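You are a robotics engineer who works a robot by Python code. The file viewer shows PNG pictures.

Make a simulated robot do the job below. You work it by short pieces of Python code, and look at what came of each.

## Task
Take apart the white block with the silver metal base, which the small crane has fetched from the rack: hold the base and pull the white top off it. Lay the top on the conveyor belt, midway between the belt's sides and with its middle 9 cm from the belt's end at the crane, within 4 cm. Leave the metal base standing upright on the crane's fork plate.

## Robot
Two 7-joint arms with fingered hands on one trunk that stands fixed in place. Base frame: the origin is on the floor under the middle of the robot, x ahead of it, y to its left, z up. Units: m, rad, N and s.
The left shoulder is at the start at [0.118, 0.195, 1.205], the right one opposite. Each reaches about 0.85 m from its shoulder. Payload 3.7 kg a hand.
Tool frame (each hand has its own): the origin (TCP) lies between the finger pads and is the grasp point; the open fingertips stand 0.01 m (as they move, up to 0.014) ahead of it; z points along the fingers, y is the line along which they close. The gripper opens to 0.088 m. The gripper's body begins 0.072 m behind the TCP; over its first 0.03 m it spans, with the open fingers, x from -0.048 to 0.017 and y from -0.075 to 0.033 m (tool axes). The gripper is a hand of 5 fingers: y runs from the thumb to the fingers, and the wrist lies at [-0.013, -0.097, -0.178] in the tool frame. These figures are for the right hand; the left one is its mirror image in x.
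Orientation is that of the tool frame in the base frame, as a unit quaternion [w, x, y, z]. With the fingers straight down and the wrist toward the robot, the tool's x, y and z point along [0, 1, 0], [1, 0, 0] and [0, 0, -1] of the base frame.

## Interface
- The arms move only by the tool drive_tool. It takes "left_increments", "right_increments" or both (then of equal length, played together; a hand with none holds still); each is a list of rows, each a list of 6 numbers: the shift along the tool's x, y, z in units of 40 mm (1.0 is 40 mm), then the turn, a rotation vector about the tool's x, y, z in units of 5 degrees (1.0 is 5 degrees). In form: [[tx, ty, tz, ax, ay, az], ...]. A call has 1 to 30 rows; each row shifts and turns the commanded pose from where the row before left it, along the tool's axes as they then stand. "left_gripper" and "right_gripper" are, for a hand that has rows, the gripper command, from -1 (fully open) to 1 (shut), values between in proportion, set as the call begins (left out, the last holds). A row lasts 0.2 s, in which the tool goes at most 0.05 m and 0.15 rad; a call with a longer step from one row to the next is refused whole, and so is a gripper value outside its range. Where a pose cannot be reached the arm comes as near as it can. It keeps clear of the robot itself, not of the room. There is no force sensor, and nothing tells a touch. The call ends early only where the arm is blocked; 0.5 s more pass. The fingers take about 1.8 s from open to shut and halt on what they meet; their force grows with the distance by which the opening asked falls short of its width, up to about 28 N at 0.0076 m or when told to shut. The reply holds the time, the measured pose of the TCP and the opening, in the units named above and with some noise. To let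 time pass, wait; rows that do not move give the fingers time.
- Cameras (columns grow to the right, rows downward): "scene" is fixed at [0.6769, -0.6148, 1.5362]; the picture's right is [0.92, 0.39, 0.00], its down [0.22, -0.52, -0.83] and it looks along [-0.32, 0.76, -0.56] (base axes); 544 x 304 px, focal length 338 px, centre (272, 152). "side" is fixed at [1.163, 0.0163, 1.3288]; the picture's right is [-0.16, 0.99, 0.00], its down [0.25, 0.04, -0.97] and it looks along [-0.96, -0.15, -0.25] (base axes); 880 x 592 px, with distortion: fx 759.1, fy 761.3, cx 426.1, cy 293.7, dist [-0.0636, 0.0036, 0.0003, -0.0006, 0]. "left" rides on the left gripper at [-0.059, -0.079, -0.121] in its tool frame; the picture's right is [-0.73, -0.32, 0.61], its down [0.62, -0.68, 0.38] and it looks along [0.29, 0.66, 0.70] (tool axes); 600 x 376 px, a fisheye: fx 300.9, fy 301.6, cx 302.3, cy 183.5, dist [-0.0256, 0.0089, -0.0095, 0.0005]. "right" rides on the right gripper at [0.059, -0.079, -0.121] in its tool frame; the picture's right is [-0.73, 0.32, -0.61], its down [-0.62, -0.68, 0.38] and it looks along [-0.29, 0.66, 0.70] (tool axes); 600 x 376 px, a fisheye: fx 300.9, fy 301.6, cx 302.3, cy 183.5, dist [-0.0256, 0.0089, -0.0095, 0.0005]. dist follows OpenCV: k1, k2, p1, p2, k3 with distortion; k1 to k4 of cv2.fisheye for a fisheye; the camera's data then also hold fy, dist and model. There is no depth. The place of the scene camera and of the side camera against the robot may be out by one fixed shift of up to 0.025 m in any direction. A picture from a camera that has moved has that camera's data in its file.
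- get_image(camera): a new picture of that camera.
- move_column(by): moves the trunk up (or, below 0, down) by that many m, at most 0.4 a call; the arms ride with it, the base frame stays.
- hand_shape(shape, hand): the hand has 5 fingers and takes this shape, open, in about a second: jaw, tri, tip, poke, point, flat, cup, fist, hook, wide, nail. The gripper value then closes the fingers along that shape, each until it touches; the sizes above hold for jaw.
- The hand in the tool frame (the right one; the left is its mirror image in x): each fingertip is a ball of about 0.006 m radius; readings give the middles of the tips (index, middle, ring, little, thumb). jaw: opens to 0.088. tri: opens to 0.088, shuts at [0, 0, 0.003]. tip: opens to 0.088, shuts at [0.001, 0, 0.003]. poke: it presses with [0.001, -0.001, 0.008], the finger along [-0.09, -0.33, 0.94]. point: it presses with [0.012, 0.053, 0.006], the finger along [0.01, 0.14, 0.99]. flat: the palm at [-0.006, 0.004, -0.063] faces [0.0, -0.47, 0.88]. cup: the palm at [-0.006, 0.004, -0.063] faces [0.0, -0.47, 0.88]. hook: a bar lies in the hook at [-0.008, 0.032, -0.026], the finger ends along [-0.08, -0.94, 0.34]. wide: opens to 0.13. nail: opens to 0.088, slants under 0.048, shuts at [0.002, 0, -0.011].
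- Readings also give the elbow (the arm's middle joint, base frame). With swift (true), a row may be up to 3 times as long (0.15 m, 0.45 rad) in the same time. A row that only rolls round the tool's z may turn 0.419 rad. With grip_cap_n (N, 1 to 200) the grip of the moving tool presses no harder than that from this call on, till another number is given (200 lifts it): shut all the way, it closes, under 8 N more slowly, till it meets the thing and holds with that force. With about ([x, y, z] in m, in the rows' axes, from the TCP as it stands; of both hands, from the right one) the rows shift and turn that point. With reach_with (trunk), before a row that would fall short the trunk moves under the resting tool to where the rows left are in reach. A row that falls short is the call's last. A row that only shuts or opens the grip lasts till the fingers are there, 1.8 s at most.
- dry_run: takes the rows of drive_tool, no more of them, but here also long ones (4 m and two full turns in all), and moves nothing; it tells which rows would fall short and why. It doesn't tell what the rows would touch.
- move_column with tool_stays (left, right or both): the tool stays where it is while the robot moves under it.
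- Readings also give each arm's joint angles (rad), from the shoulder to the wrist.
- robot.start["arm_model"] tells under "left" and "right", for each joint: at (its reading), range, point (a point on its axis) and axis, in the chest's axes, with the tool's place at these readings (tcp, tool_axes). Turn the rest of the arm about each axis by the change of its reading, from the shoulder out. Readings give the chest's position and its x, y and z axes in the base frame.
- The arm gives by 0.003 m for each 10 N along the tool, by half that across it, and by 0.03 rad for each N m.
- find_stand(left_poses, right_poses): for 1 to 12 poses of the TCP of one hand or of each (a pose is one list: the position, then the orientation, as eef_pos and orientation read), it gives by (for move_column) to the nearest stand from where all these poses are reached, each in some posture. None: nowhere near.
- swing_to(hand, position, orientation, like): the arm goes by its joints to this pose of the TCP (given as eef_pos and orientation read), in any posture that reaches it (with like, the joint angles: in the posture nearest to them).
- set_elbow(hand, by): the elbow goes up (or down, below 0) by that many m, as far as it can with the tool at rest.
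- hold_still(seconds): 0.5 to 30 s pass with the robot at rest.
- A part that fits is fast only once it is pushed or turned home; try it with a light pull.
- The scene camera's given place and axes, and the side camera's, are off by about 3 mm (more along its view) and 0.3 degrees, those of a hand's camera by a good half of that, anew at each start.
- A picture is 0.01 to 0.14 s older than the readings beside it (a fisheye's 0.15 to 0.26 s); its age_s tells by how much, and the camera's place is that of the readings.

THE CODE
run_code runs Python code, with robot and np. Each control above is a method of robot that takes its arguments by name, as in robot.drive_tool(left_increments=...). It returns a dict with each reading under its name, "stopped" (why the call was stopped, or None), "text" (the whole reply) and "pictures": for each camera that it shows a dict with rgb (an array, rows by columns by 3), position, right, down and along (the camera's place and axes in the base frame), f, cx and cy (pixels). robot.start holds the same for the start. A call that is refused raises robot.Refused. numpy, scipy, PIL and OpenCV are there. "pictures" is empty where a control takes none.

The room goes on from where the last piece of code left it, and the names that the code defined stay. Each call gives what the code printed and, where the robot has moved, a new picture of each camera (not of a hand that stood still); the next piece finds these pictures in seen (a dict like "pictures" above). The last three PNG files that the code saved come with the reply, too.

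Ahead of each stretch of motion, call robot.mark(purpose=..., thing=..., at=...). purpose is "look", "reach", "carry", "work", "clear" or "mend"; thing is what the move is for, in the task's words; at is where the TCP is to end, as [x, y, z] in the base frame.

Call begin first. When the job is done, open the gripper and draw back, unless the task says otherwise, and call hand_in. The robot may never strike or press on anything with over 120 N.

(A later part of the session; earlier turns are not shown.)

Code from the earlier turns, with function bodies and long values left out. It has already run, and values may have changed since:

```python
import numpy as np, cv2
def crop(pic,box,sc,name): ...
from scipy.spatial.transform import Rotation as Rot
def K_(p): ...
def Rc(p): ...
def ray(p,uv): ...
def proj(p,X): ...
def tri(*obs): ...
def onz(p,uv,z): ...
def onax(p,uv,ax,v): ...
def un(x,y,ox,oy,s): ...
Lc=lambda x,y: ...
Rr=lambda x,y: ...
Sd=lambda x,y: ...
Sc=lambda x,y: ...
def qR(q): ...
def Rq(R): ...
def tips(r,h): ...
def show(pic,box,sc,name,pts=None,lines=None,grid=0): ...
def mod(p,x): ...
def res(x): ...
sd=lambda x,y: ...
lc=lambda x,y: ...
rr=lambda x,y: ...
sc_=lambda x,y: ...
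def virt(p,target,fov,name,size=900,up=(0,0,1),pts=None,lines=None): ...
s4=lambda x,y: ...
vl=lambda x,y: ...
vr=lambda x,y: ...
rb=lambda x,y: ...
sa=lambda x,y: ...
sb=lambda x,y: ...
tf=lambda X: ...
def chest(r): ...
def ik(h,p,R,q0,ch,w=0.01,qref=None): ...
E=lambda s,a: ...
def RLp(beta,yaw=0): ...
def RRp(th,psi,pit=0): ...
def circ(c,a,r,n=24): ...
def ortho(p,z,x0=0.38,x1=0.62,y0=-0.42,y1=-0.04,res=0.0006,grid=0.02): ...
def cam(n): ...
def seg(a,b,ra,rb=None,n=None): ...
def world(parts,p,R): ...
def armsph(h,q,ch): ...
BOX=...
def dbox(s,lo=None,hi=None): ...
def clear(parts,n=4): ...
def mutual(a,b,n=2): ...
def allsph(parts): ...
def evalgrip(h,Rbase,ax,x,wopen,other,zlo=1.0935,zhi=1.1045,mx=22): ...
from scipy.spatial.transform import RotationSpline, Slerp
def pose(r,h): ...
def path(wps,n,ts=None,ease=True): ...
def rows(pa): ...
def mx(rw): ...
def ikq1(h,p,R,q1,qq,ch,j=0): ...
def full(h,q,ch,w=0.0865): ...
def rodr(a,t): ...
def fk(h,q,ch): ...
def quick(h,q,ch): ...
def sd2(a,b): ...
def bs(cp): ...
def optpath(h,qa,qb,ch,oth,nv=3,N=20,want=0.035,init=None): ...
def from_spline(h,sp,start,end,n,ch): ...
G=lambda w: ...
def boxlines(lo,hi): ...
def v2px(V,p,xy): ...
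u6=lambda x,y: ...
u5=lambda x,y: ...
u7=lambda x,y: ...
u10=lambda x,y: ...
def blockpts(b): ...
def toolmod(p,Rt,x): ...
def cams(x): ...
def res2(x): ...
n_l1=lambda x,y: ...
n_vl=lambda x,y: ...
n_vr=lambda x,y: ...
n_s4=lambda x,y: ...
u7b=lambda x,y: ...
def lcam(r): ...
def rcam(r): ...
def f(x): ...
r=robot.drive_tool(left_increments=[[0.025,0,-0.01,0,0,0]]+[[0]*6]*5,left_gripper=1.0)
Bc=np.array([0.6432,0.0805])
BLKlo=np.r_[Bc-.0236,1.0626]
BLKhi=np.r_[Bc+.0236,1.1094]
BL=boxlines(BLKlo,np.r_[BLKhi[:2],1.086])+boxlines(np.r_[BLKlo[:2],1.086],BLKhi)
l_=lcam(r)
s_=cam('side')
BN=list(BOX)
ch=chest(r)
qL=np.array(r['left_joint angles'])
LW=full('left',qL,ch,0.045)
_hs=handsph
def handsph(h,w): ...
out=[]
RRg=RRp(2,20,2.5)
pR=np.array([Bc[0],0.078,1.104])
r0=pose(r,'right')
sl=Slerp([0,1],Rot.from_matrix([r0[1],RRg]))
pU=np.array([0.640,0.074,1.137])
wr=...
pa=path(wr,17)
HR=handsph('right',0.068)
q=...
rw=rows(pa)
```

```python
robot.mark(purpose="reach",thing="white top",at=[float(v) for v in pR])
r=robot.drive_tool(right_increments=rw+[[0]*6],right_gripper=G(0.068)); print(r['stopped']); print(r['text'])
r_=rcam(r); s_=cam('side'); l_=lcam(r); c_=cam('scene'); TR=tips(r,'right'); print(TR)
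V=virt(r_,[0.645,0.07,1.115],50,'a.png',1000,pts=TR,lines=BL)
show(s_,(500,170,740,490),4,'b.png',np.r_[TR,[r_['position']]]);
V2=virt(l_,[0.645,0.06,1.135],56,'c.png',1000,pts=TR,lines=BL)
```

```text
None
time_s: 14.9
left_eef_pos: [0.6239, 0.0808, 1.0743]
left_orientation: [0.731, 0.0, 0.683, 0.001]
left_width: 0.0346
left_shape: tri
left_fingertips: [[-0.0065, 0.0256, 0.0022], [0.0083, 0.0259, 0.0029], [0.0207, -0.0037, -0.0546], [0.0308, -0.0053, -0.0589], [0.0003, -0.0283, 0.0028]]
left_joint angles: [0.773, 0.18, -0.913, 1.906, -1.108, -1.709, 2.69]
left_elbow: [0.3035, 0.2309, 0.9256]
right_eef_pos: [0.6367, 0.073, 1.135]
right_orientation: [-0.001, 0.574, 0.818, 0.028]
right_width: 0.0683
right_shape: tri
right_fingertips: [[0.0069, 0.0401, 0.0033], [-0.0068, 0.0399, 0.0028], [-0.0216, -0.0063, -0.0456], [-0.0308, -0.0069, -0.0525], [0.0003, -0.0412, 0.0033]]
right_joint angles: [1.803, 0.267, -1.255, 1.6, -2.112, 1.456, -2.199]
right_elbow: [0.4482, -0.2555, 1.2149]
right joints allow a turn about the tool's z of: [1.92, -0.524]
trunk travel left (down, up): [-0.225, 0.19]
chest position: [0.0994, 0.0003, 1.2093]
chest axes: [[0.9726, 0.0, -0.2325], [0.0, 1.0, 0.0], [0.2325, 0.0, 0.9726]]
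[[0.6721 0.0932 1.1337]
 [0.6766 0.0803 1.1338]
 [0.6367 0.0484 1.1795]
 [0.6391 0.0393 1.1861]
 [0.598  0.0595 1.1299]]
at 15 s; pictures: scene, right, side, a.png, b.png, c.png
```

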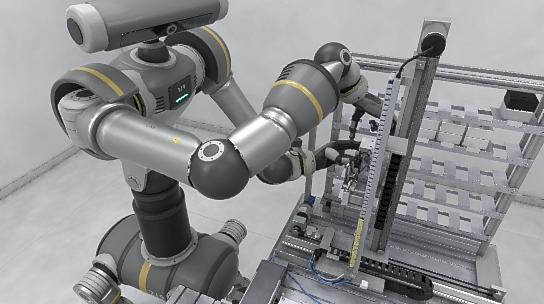

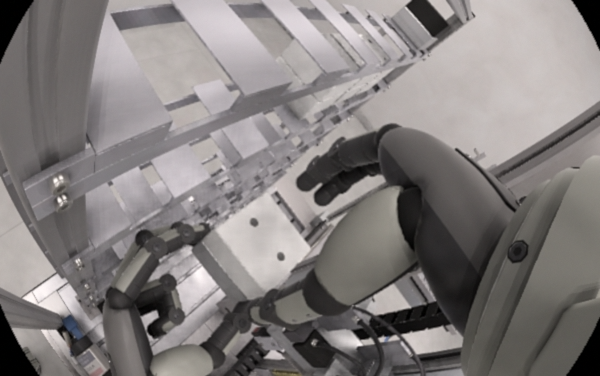

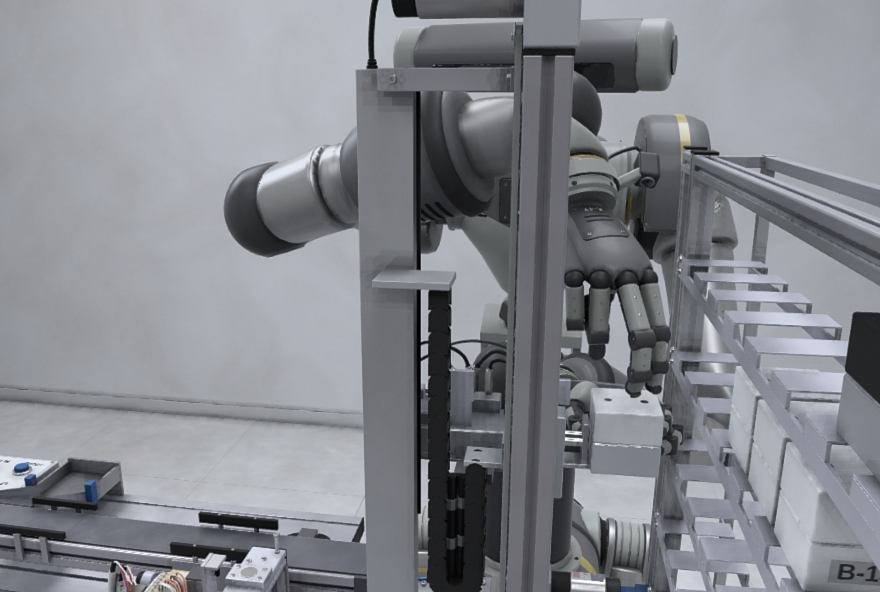

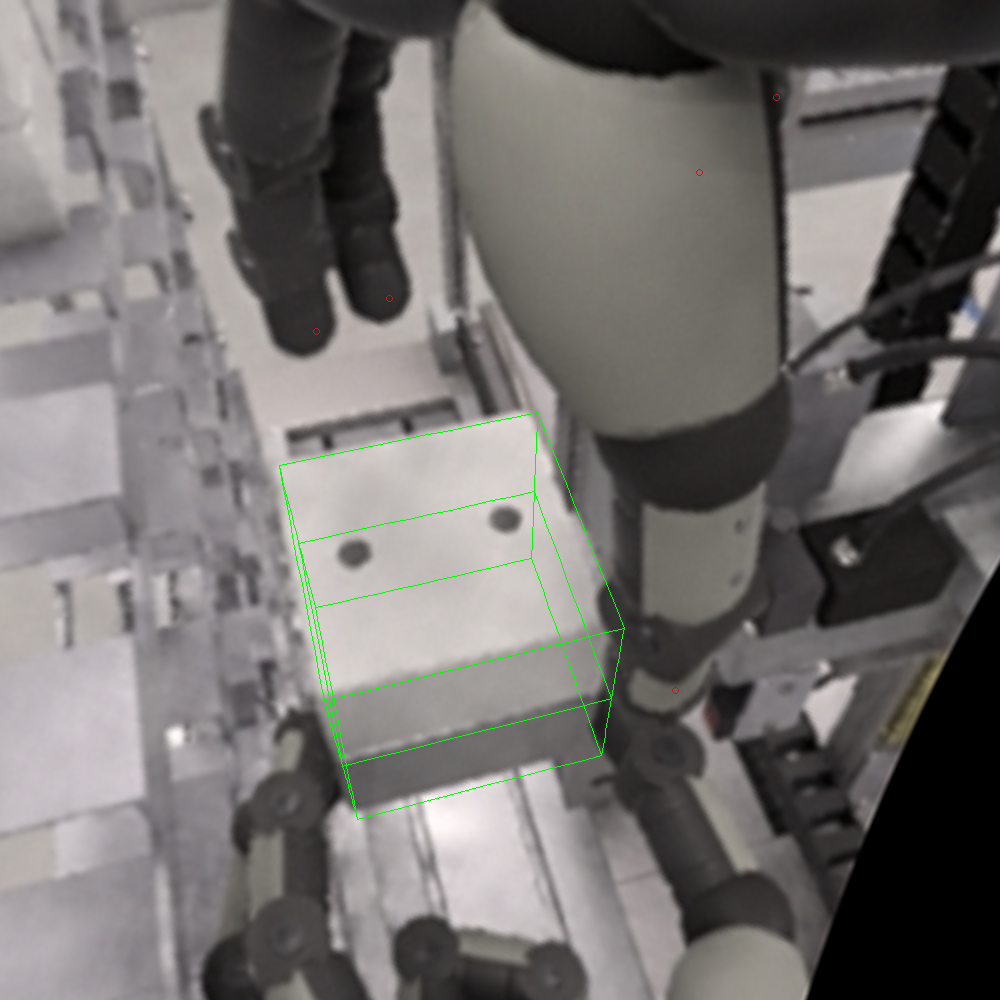

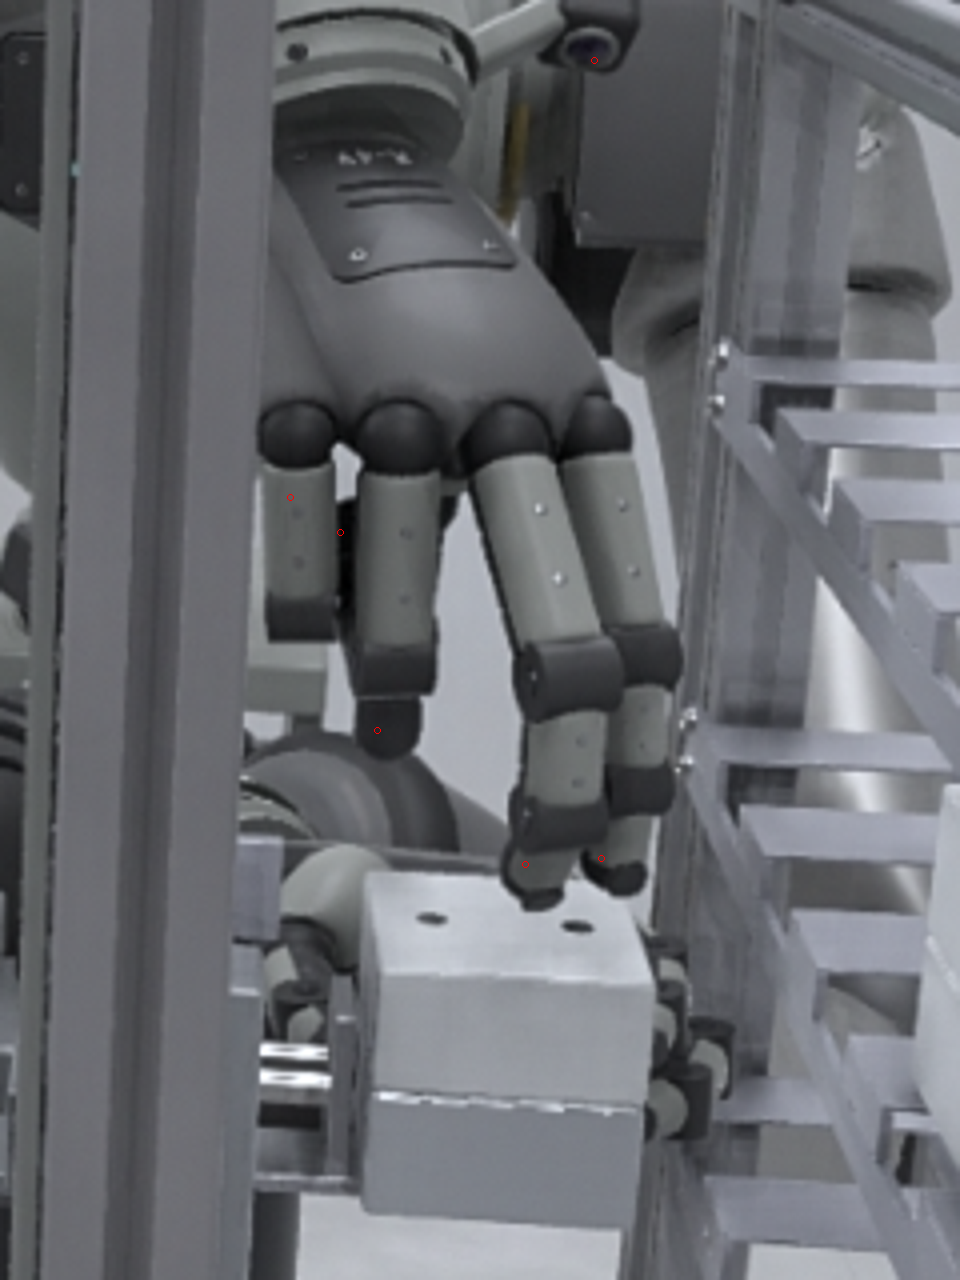

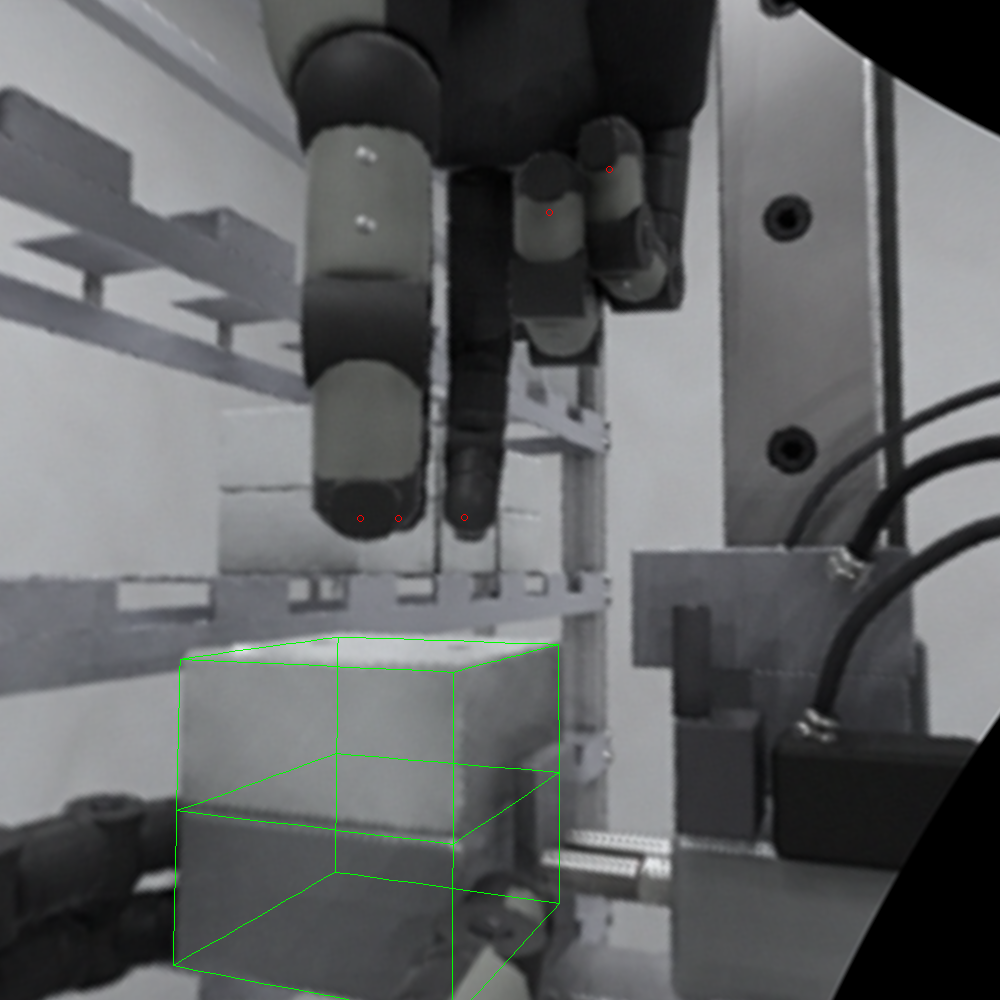

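```python
s4b=lambda x,y:(s_,un(x,y,500,170,4))
print('thumb',tri((V2,(368,488)),s4b(388,728)),TR[4])
print('middle',tri((V2,(471,512)),s4b(535,868)),TR[1])
print('index',tri((V2,(400,508)),s4b(612,860)),TR[0])
print('little pip bottom',tri((V2,(645,308)),s4b(302,638)))
print('ring pip bottom',tri((V2,(564,362)),s4b(395,693)))
print('little mcp edge',tri((V2,(700,90)),s4b(262,432)))
print('block near_r',tri((V2,(457,667)),s4b(365,872)),'near_l',tri((V2,(186,652)),s4b(622,882)),'far_r',tri((V2,(562,641)),s4b(377,972)))
print('bracket TL',tri((V2,(633,551)),s4b(281,840)))
print('mast edge',onax(V2,(722,200),0,0.6865))
print('cam edge',onax(*s4b(640,10),0,0.54),'post2 edge',onax(*s4b(722,150),0,0.535))
print(robot.dry_run(right_increments=[[0]*6])['text'])
print(fk('right',np.array(r['right_joint angles']),chest(r))[0])
```

```text
thumb (array([0.6038, 0.0613, 1.1332]), [0.0009, 0.0009]) [0.598  0.0595 1.1299]
middle (array([0.6821, 0.0812, 1.1352]), [0.0, 0.0]) [0.6766 0.0803 1.1338]
index (array([0.676 , 0.0947, 1.1356]), [0.0005, 0.0005]) [0.6721 0.0932 1.1337]
little pip bottom (array([0.6733, 0.0413, 1.1718]), [0.0011, 0.0011])
ring pip bottom (array([0.6733, 0.0573, 1.1628]), [0.001, 0.001])
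little mcp edge (array([0.6583, 0.0307, 1.2041]), [0.0032, 0.0032])
block near_r (array([0.6219, 0.0573, 1.1097]), [0.0001, 0.0001]) near_l (array([0.6215, 0.1046, 1.1103]), [0.0, 0.0]) far_r (array([0.6699, 0.0572, 1.1098]), [0.0, 0.0])
bracket TL (array([0.6535, 0.0398, 1.1267]), [0.0004, 0.0004])
mast edge [0.6865 0.0286 1.197 ]
cam edge [0.54   0.107  1.2642] post2 edge [0.535  0.1259 1.2359]
every row is in reach
right fingertips at the last pose, as now bent (base frame): [[0.675, 0.094, 1.135], [0.68, 0.081, 1.135], [0.64, 0.05, 1.181], [0.642, 0.041, 1.187], [0.601, 0.06, 1.132]]
[0.6374 0.0745 1.1358]
at 15 s; pictures: scene, side
```

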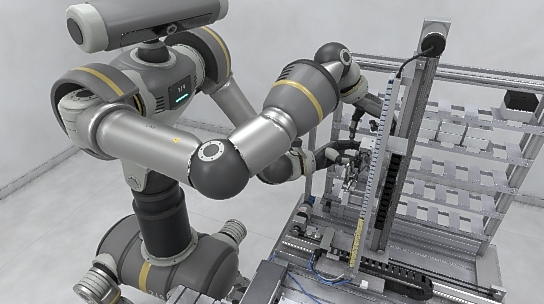

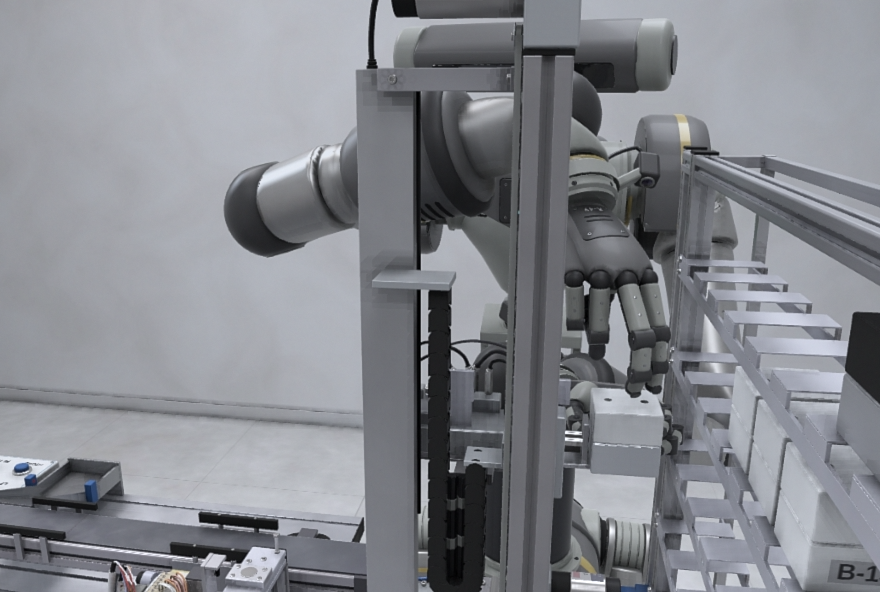

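```python
pR=pU+[0.0045,0.003,-0.035]
pa=path([(pU,RRg),(pU+[0.0038,0.0025,-0.015],RRg),(pR,RRg)],5); rw=rows(pa)
robot.mark(purpose="reach",thing="white top",at=[float(v) for v in pR])
r=robot.drive_tool(right_increments=rw); print(r['stopped']); print(r['text'])
r_=rcam(r); s_=cam('side'); l_=lcam(r); TR=tips(r,'right'); print(TR)
V=virt(r_,[0.645,0.07,1.10],50,'a.png',1000,pts=TR,lines=BL)
show(s_,(500,170,740,490),4,'b.png',np.r_[TR,[r_['position']]]);
V2=virt(l_,[0.645,0.06,1.115],56,'c.png',1000,pts=TR,lines=BL)
```

```text
None
time_s: 16.4
left_eef_pos: [0.6239, 0.0808, 1.0743]
left_orientation: [0.731, 0.0, 0.683, 0.001]
left_width: 0.0346
left_shape: tri
left_fingertips: [[-0.0065, 0.0256, 0.0022], [0.0083, 0.0259, 0.0029], [0.0207, -0.0037, -0.0546], [0.0308, -0.0053, -0.0589], [0.0003, -0.0283, 0.0028]]
left_joint angles: [0.773, 0.18, -0.913, 1.906, -1.108, -1.709, 2.69]
left_elbow: [0.3035, 0.2309, 0.9256]
right_eef_pos: [0.6454, 0.0764, 1.1016]
right_orientation: [-0.001, 0.575, 0.818, 0.028]
right_width: 0.0683
right_shape: tri
right_fingertips: [[0.0069, 0.0401, 0.0033], [-0.0068, 0.0399, 0.0028], [-0.0216, -0.0063, -0.0456], [-0.0308, -0.0069, -0.0525], [0.0003, -0.0412, 0.0033]]
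right_joint angles: [1.752, 0.271, -1.292, 1.599, -2.161, 1.403, -2.187]
right_elbow: [0.4506, -0.2545, 1.195]
right joints allow a turn about the tool's z of: [1.92, -0.524]
trunk travel left (down, up): [-0.225, 0.19]
chest position: [0.0993, 0.0003, 1.2093]
chest axes: [[0.9726, 0.0, -0.2324], [0.0, 1.0, 0.0], [0.2324, 0.0, 0.9726]]
[[0.6809 0.0966 1.1003]
 [0.6853 0.0836 1.1004]
 [0.6454 0.0518 1.1461]
 [0.6478 0.0427 1.1527]
 [0.6067 0.0629 1.0965]]
at 16 s; pictures: scene, right, side, a.png, b.png, c.png
```

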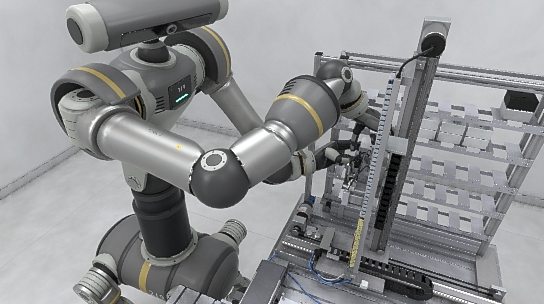

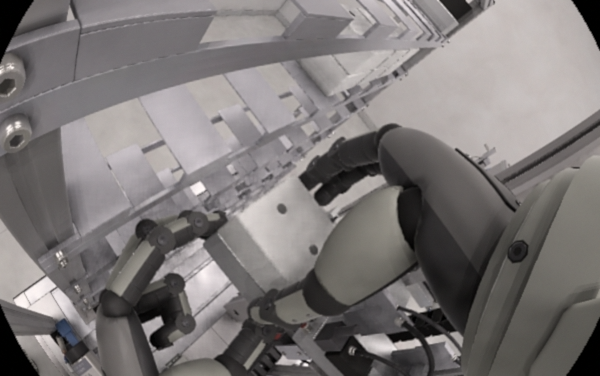

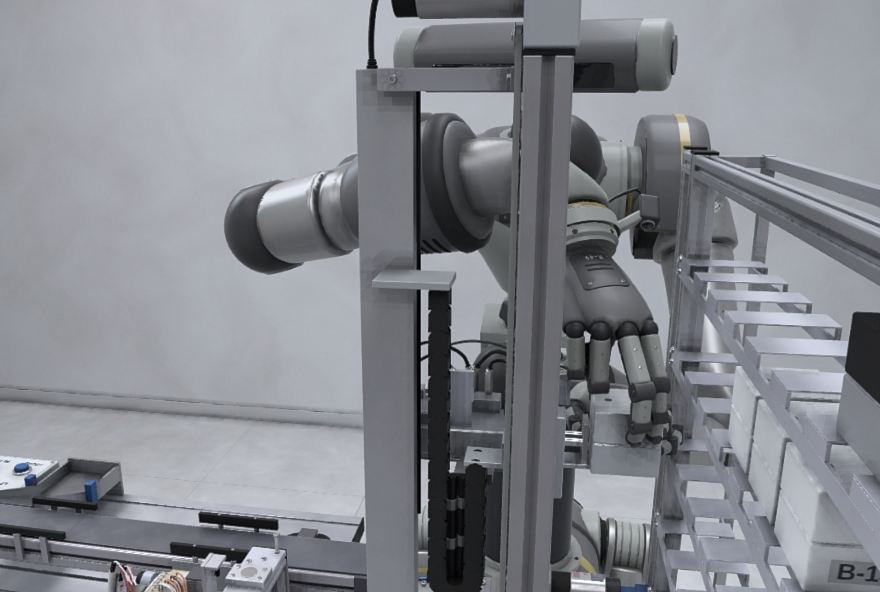

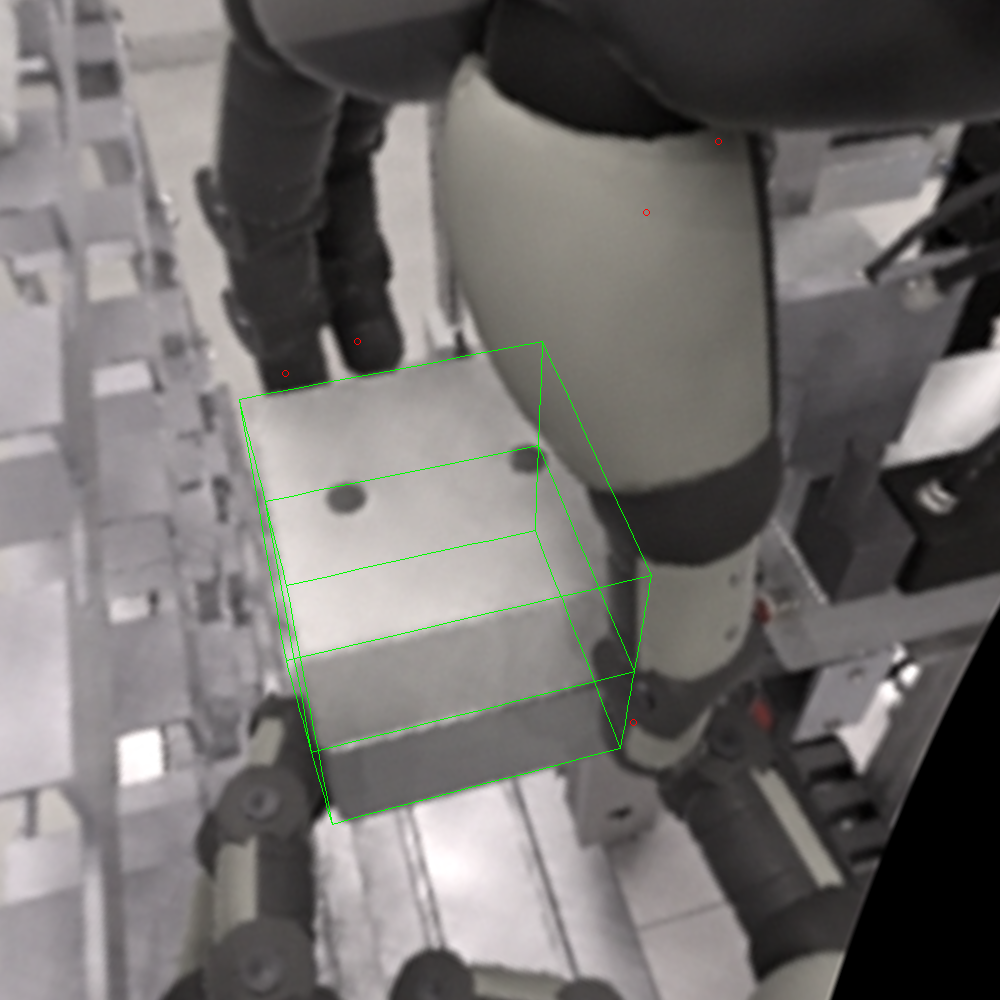

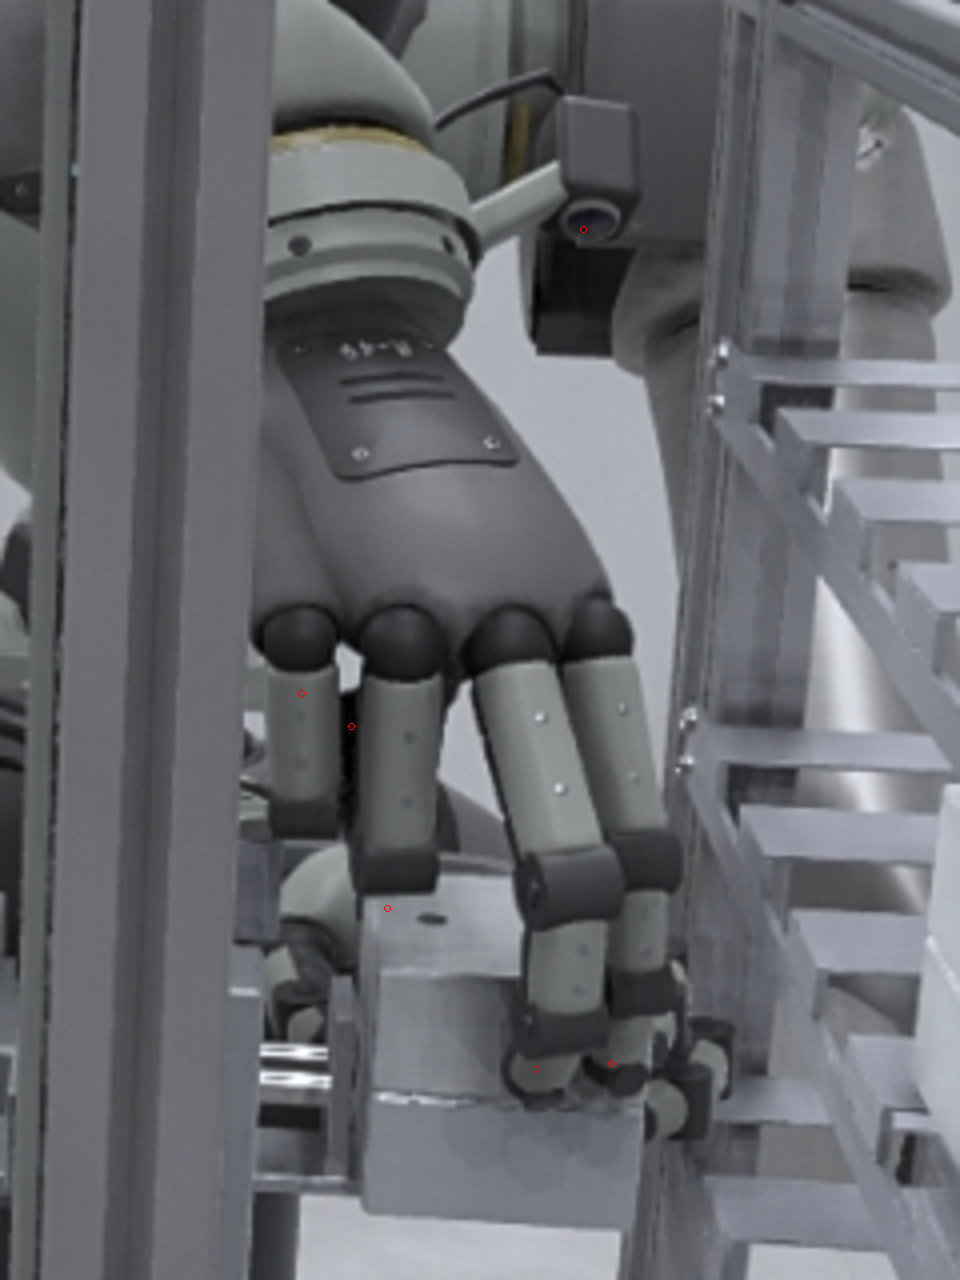

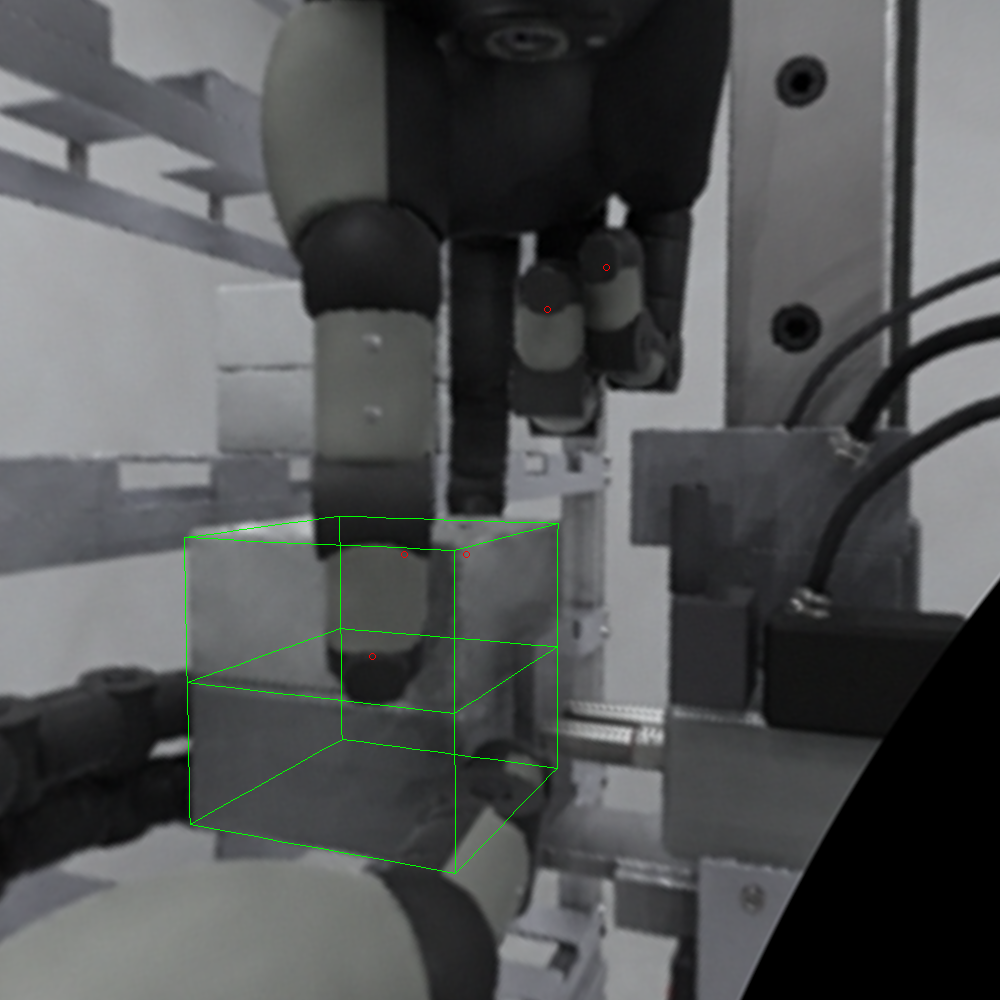

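```python
robot.mark(purpose="reach",thing="white top",at=[float(v) for v in pR])
r=robot.drive_tool(right_increments=[[0]*6]*2,right_gripper=1.0); print(r['stopped']); print(r['text'])
def look():
    global r_,s_,l_,V,V2
    r_=rcam(r); s_=cam('side'); l_=lcam(r); TR=tips(r,'right'); print(TR[[0,1,4]]); print(tips(r,'left')[[0,1,4]])
    V=virt(r_,[0.645,0.07,1.10],50,'a.png',900,lines=BL)
    show(s_,(540,320,700,500),6,'b.png');
    V2=virt(l_,[0.645,0.06,1.105],50,'c.png',900,lines=BL)
look()
```

```text
None
time_s: 17.9
left_eef_pos: [0.6239, 0.0808, 1.0742]
left_orientation: [0.731, -0.001, 0.682, 0.002]
left_width: 0.0346
left_shape: tri
left_fingertips: [[-0.0065, 0.0256, 0.0022], [0.0083, 0.0259, 0.0029], [0.0207, -0.0037, -0.0546], [0.0308, -0.0053, -0.0589], [0.0003, -0.0283, 0.0028]]
left_joint angles: [0.773, 0.18, -0.913, 1.906, -1.11, -1.71, 2.69]
left_elbow: [0.3035, 0.2309, 0.9256]
right_eef_pos: [0.6456, 0.0764, 1.1014]
right_orientation: [-0.001, 0.575, 0.818, 0.028]
right_width: 0.0449
right_shape: tri
right_fingertips: [[0.0066, 0.0299, 0.0028], [-0.0067, 0.0267, 0.0025], [-0.0207, -0.005, -0.0474], [-0.0301, -0.0071, -0.0546], [0.0004, -0.0301, 0.0026]]
right_joint angles: [1.752, 0.271, -1.292, 1.599, -2.161, 1.403, -2.187]
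right_elbow: [0.4506, -0.2545, 1.195]
right joints allow a turn about the tool's z of: [1.92, -0.524]
trunk travel left (down, up): [-0.225, 0.19]
chest position: [0.0994, 0.0002, 1.2093]
chest axes: [[0.9726, 0.0, -0.2325], [0.0, 1.0, 0.0], [0.2325, 0.0, 0.9726]]
[[0.6716 0.0928 1.1002]
 [0.6731 0.0792 1.0999]
 [0.6172 0.0667 1.0975]]
[[0.6255 0.1064 1.0809]
 [0.6273 0.1067 1.0662]
 [0.6268 0.0525 1.0741]]
at 18 s; pictures: scene, right, side, a.png, b.png, c.png
```

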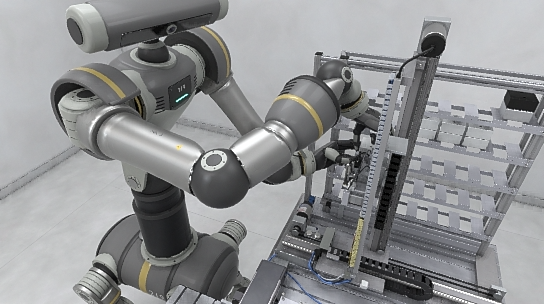

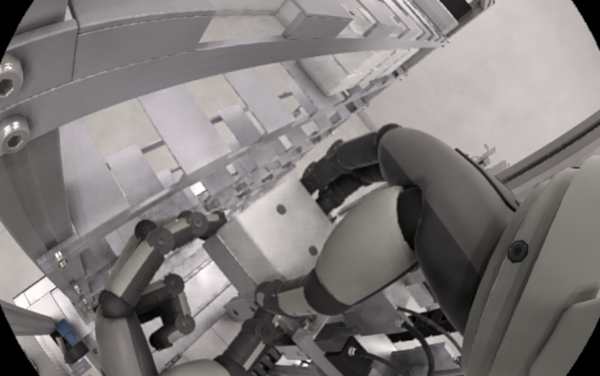

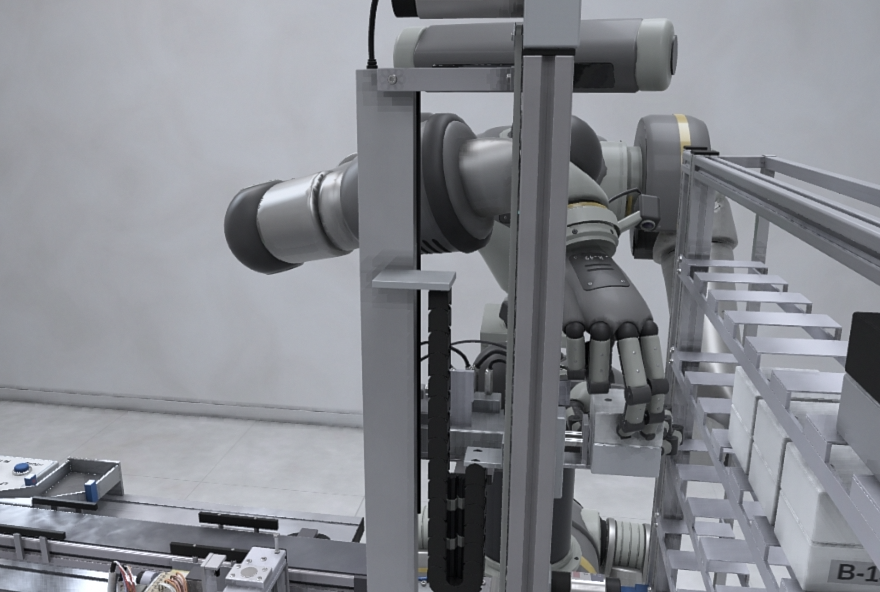

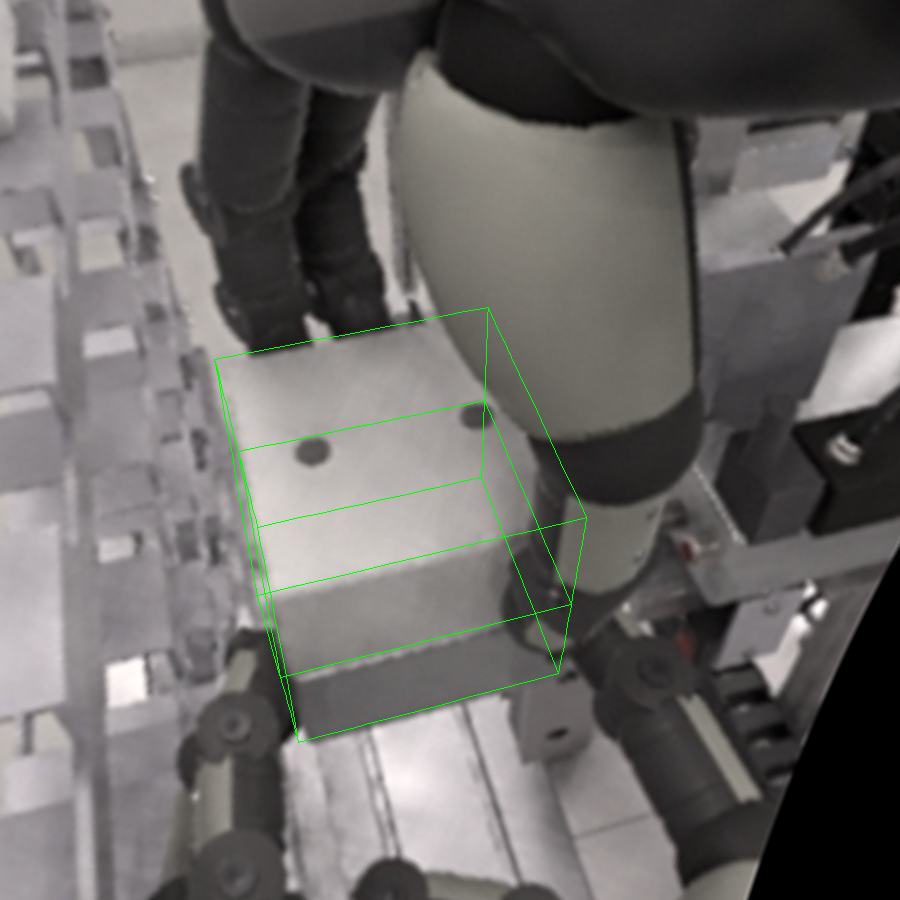

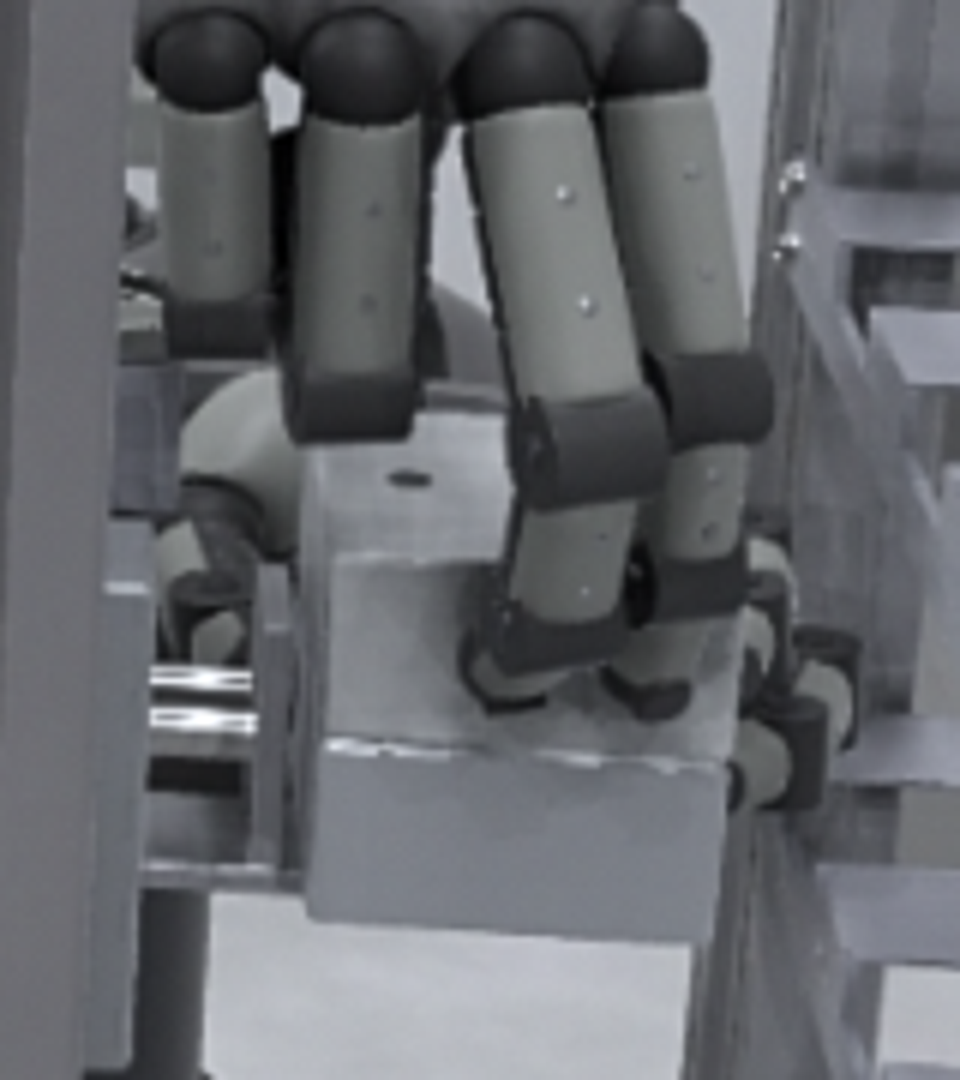

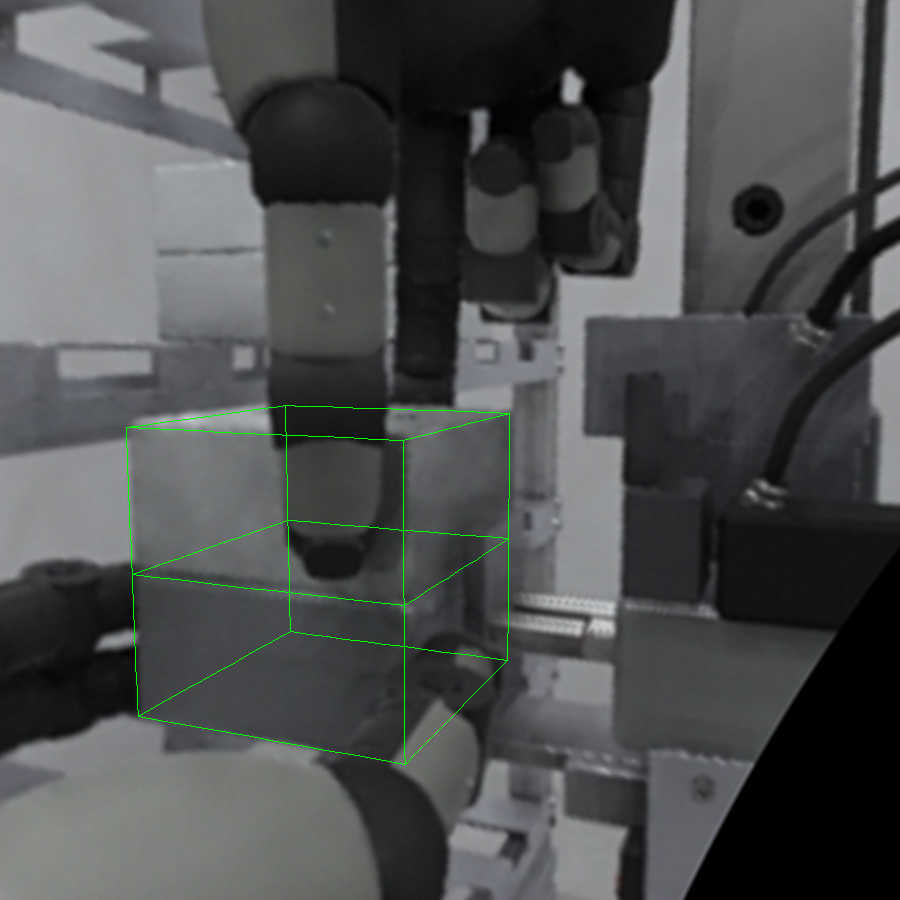

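```python
robot.mark(purpose="work",thing="white top",at=[float(v) for v in pR+[0,0,0.04]])
pa=[(pR+[0,0,0.002*i],RRg) for i in range(8)]
r=robot.drive_tool(right_increments=rows(pa)); print(r['stopped']); print(r['text']); cmdR=pa[-1]
look()
```

```text
None
time_s: 19.6
left_eef_pos: [0.624, 0.0808, 1.0741]
left_orientation: [0.731, 0.0, 0.682, 0.002]
left_width: 0.0341
left_shape: tri
left_fingertips: [[-0.0065, 0.0256, 0.0022], [0.0083, 0.0259, 0.0029], [0.0207, -0.0037, -0.0546], [0.0308, -0.0053, -0.0589], [-0.0003, -0.0282, 0.0035]]
left_joint angles: [0.773, 0.18, -0.915, 1.906, -1.11, -1.709, 2.69]
left_elbow: [0.3035, 0.2309, 0.9256]
right_eef_pos: [0.6459, 0.0777, 1.1154]
right_orientation: [-0.001, 0.572, 0.82, 0.029]
right_width: 0.0342
right_shape: tri
right_fingertips: [[0.0079, 0.0274, 0.0036], [-0.0057, 0.0244, 0.0031], [-0.0206, -0.0049, -0.0554], [-0.0304, -0.0047, -0.0588], [-0.0022, -0.0288, 0.0023]]
right_joint angles: [1.775, 0.265, -1.279, 1.585, -2.136, 1.414, -2.206]
right_elbow: [0.4486, -0.2549, 1.202]
right joints allow a turn about the tool's z of: [1.92, -0.524]
trunk travel left (down, up): [-0.225, 0.19]
chest position: [0.0994, 0.0003, 1.2093]
chest axes: [[0.9726, 0.0, -0.2325], [0.0, 1.0, 0.0], [0.2325, 0.0, 0.9726]]
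[[0.669  0.0947 1.1134]
 [0.6709 0.0809 1.1132]
 [0.6197 0.0658 1.1117]]
[[0.6257 0.1064 1.0808]
 [0.6274 0.1067 1.0661]
 [0.6276 0.0526 1.0746]]
at 20 s; pictures: scene, right, side, a.png, b.png, c.png
```

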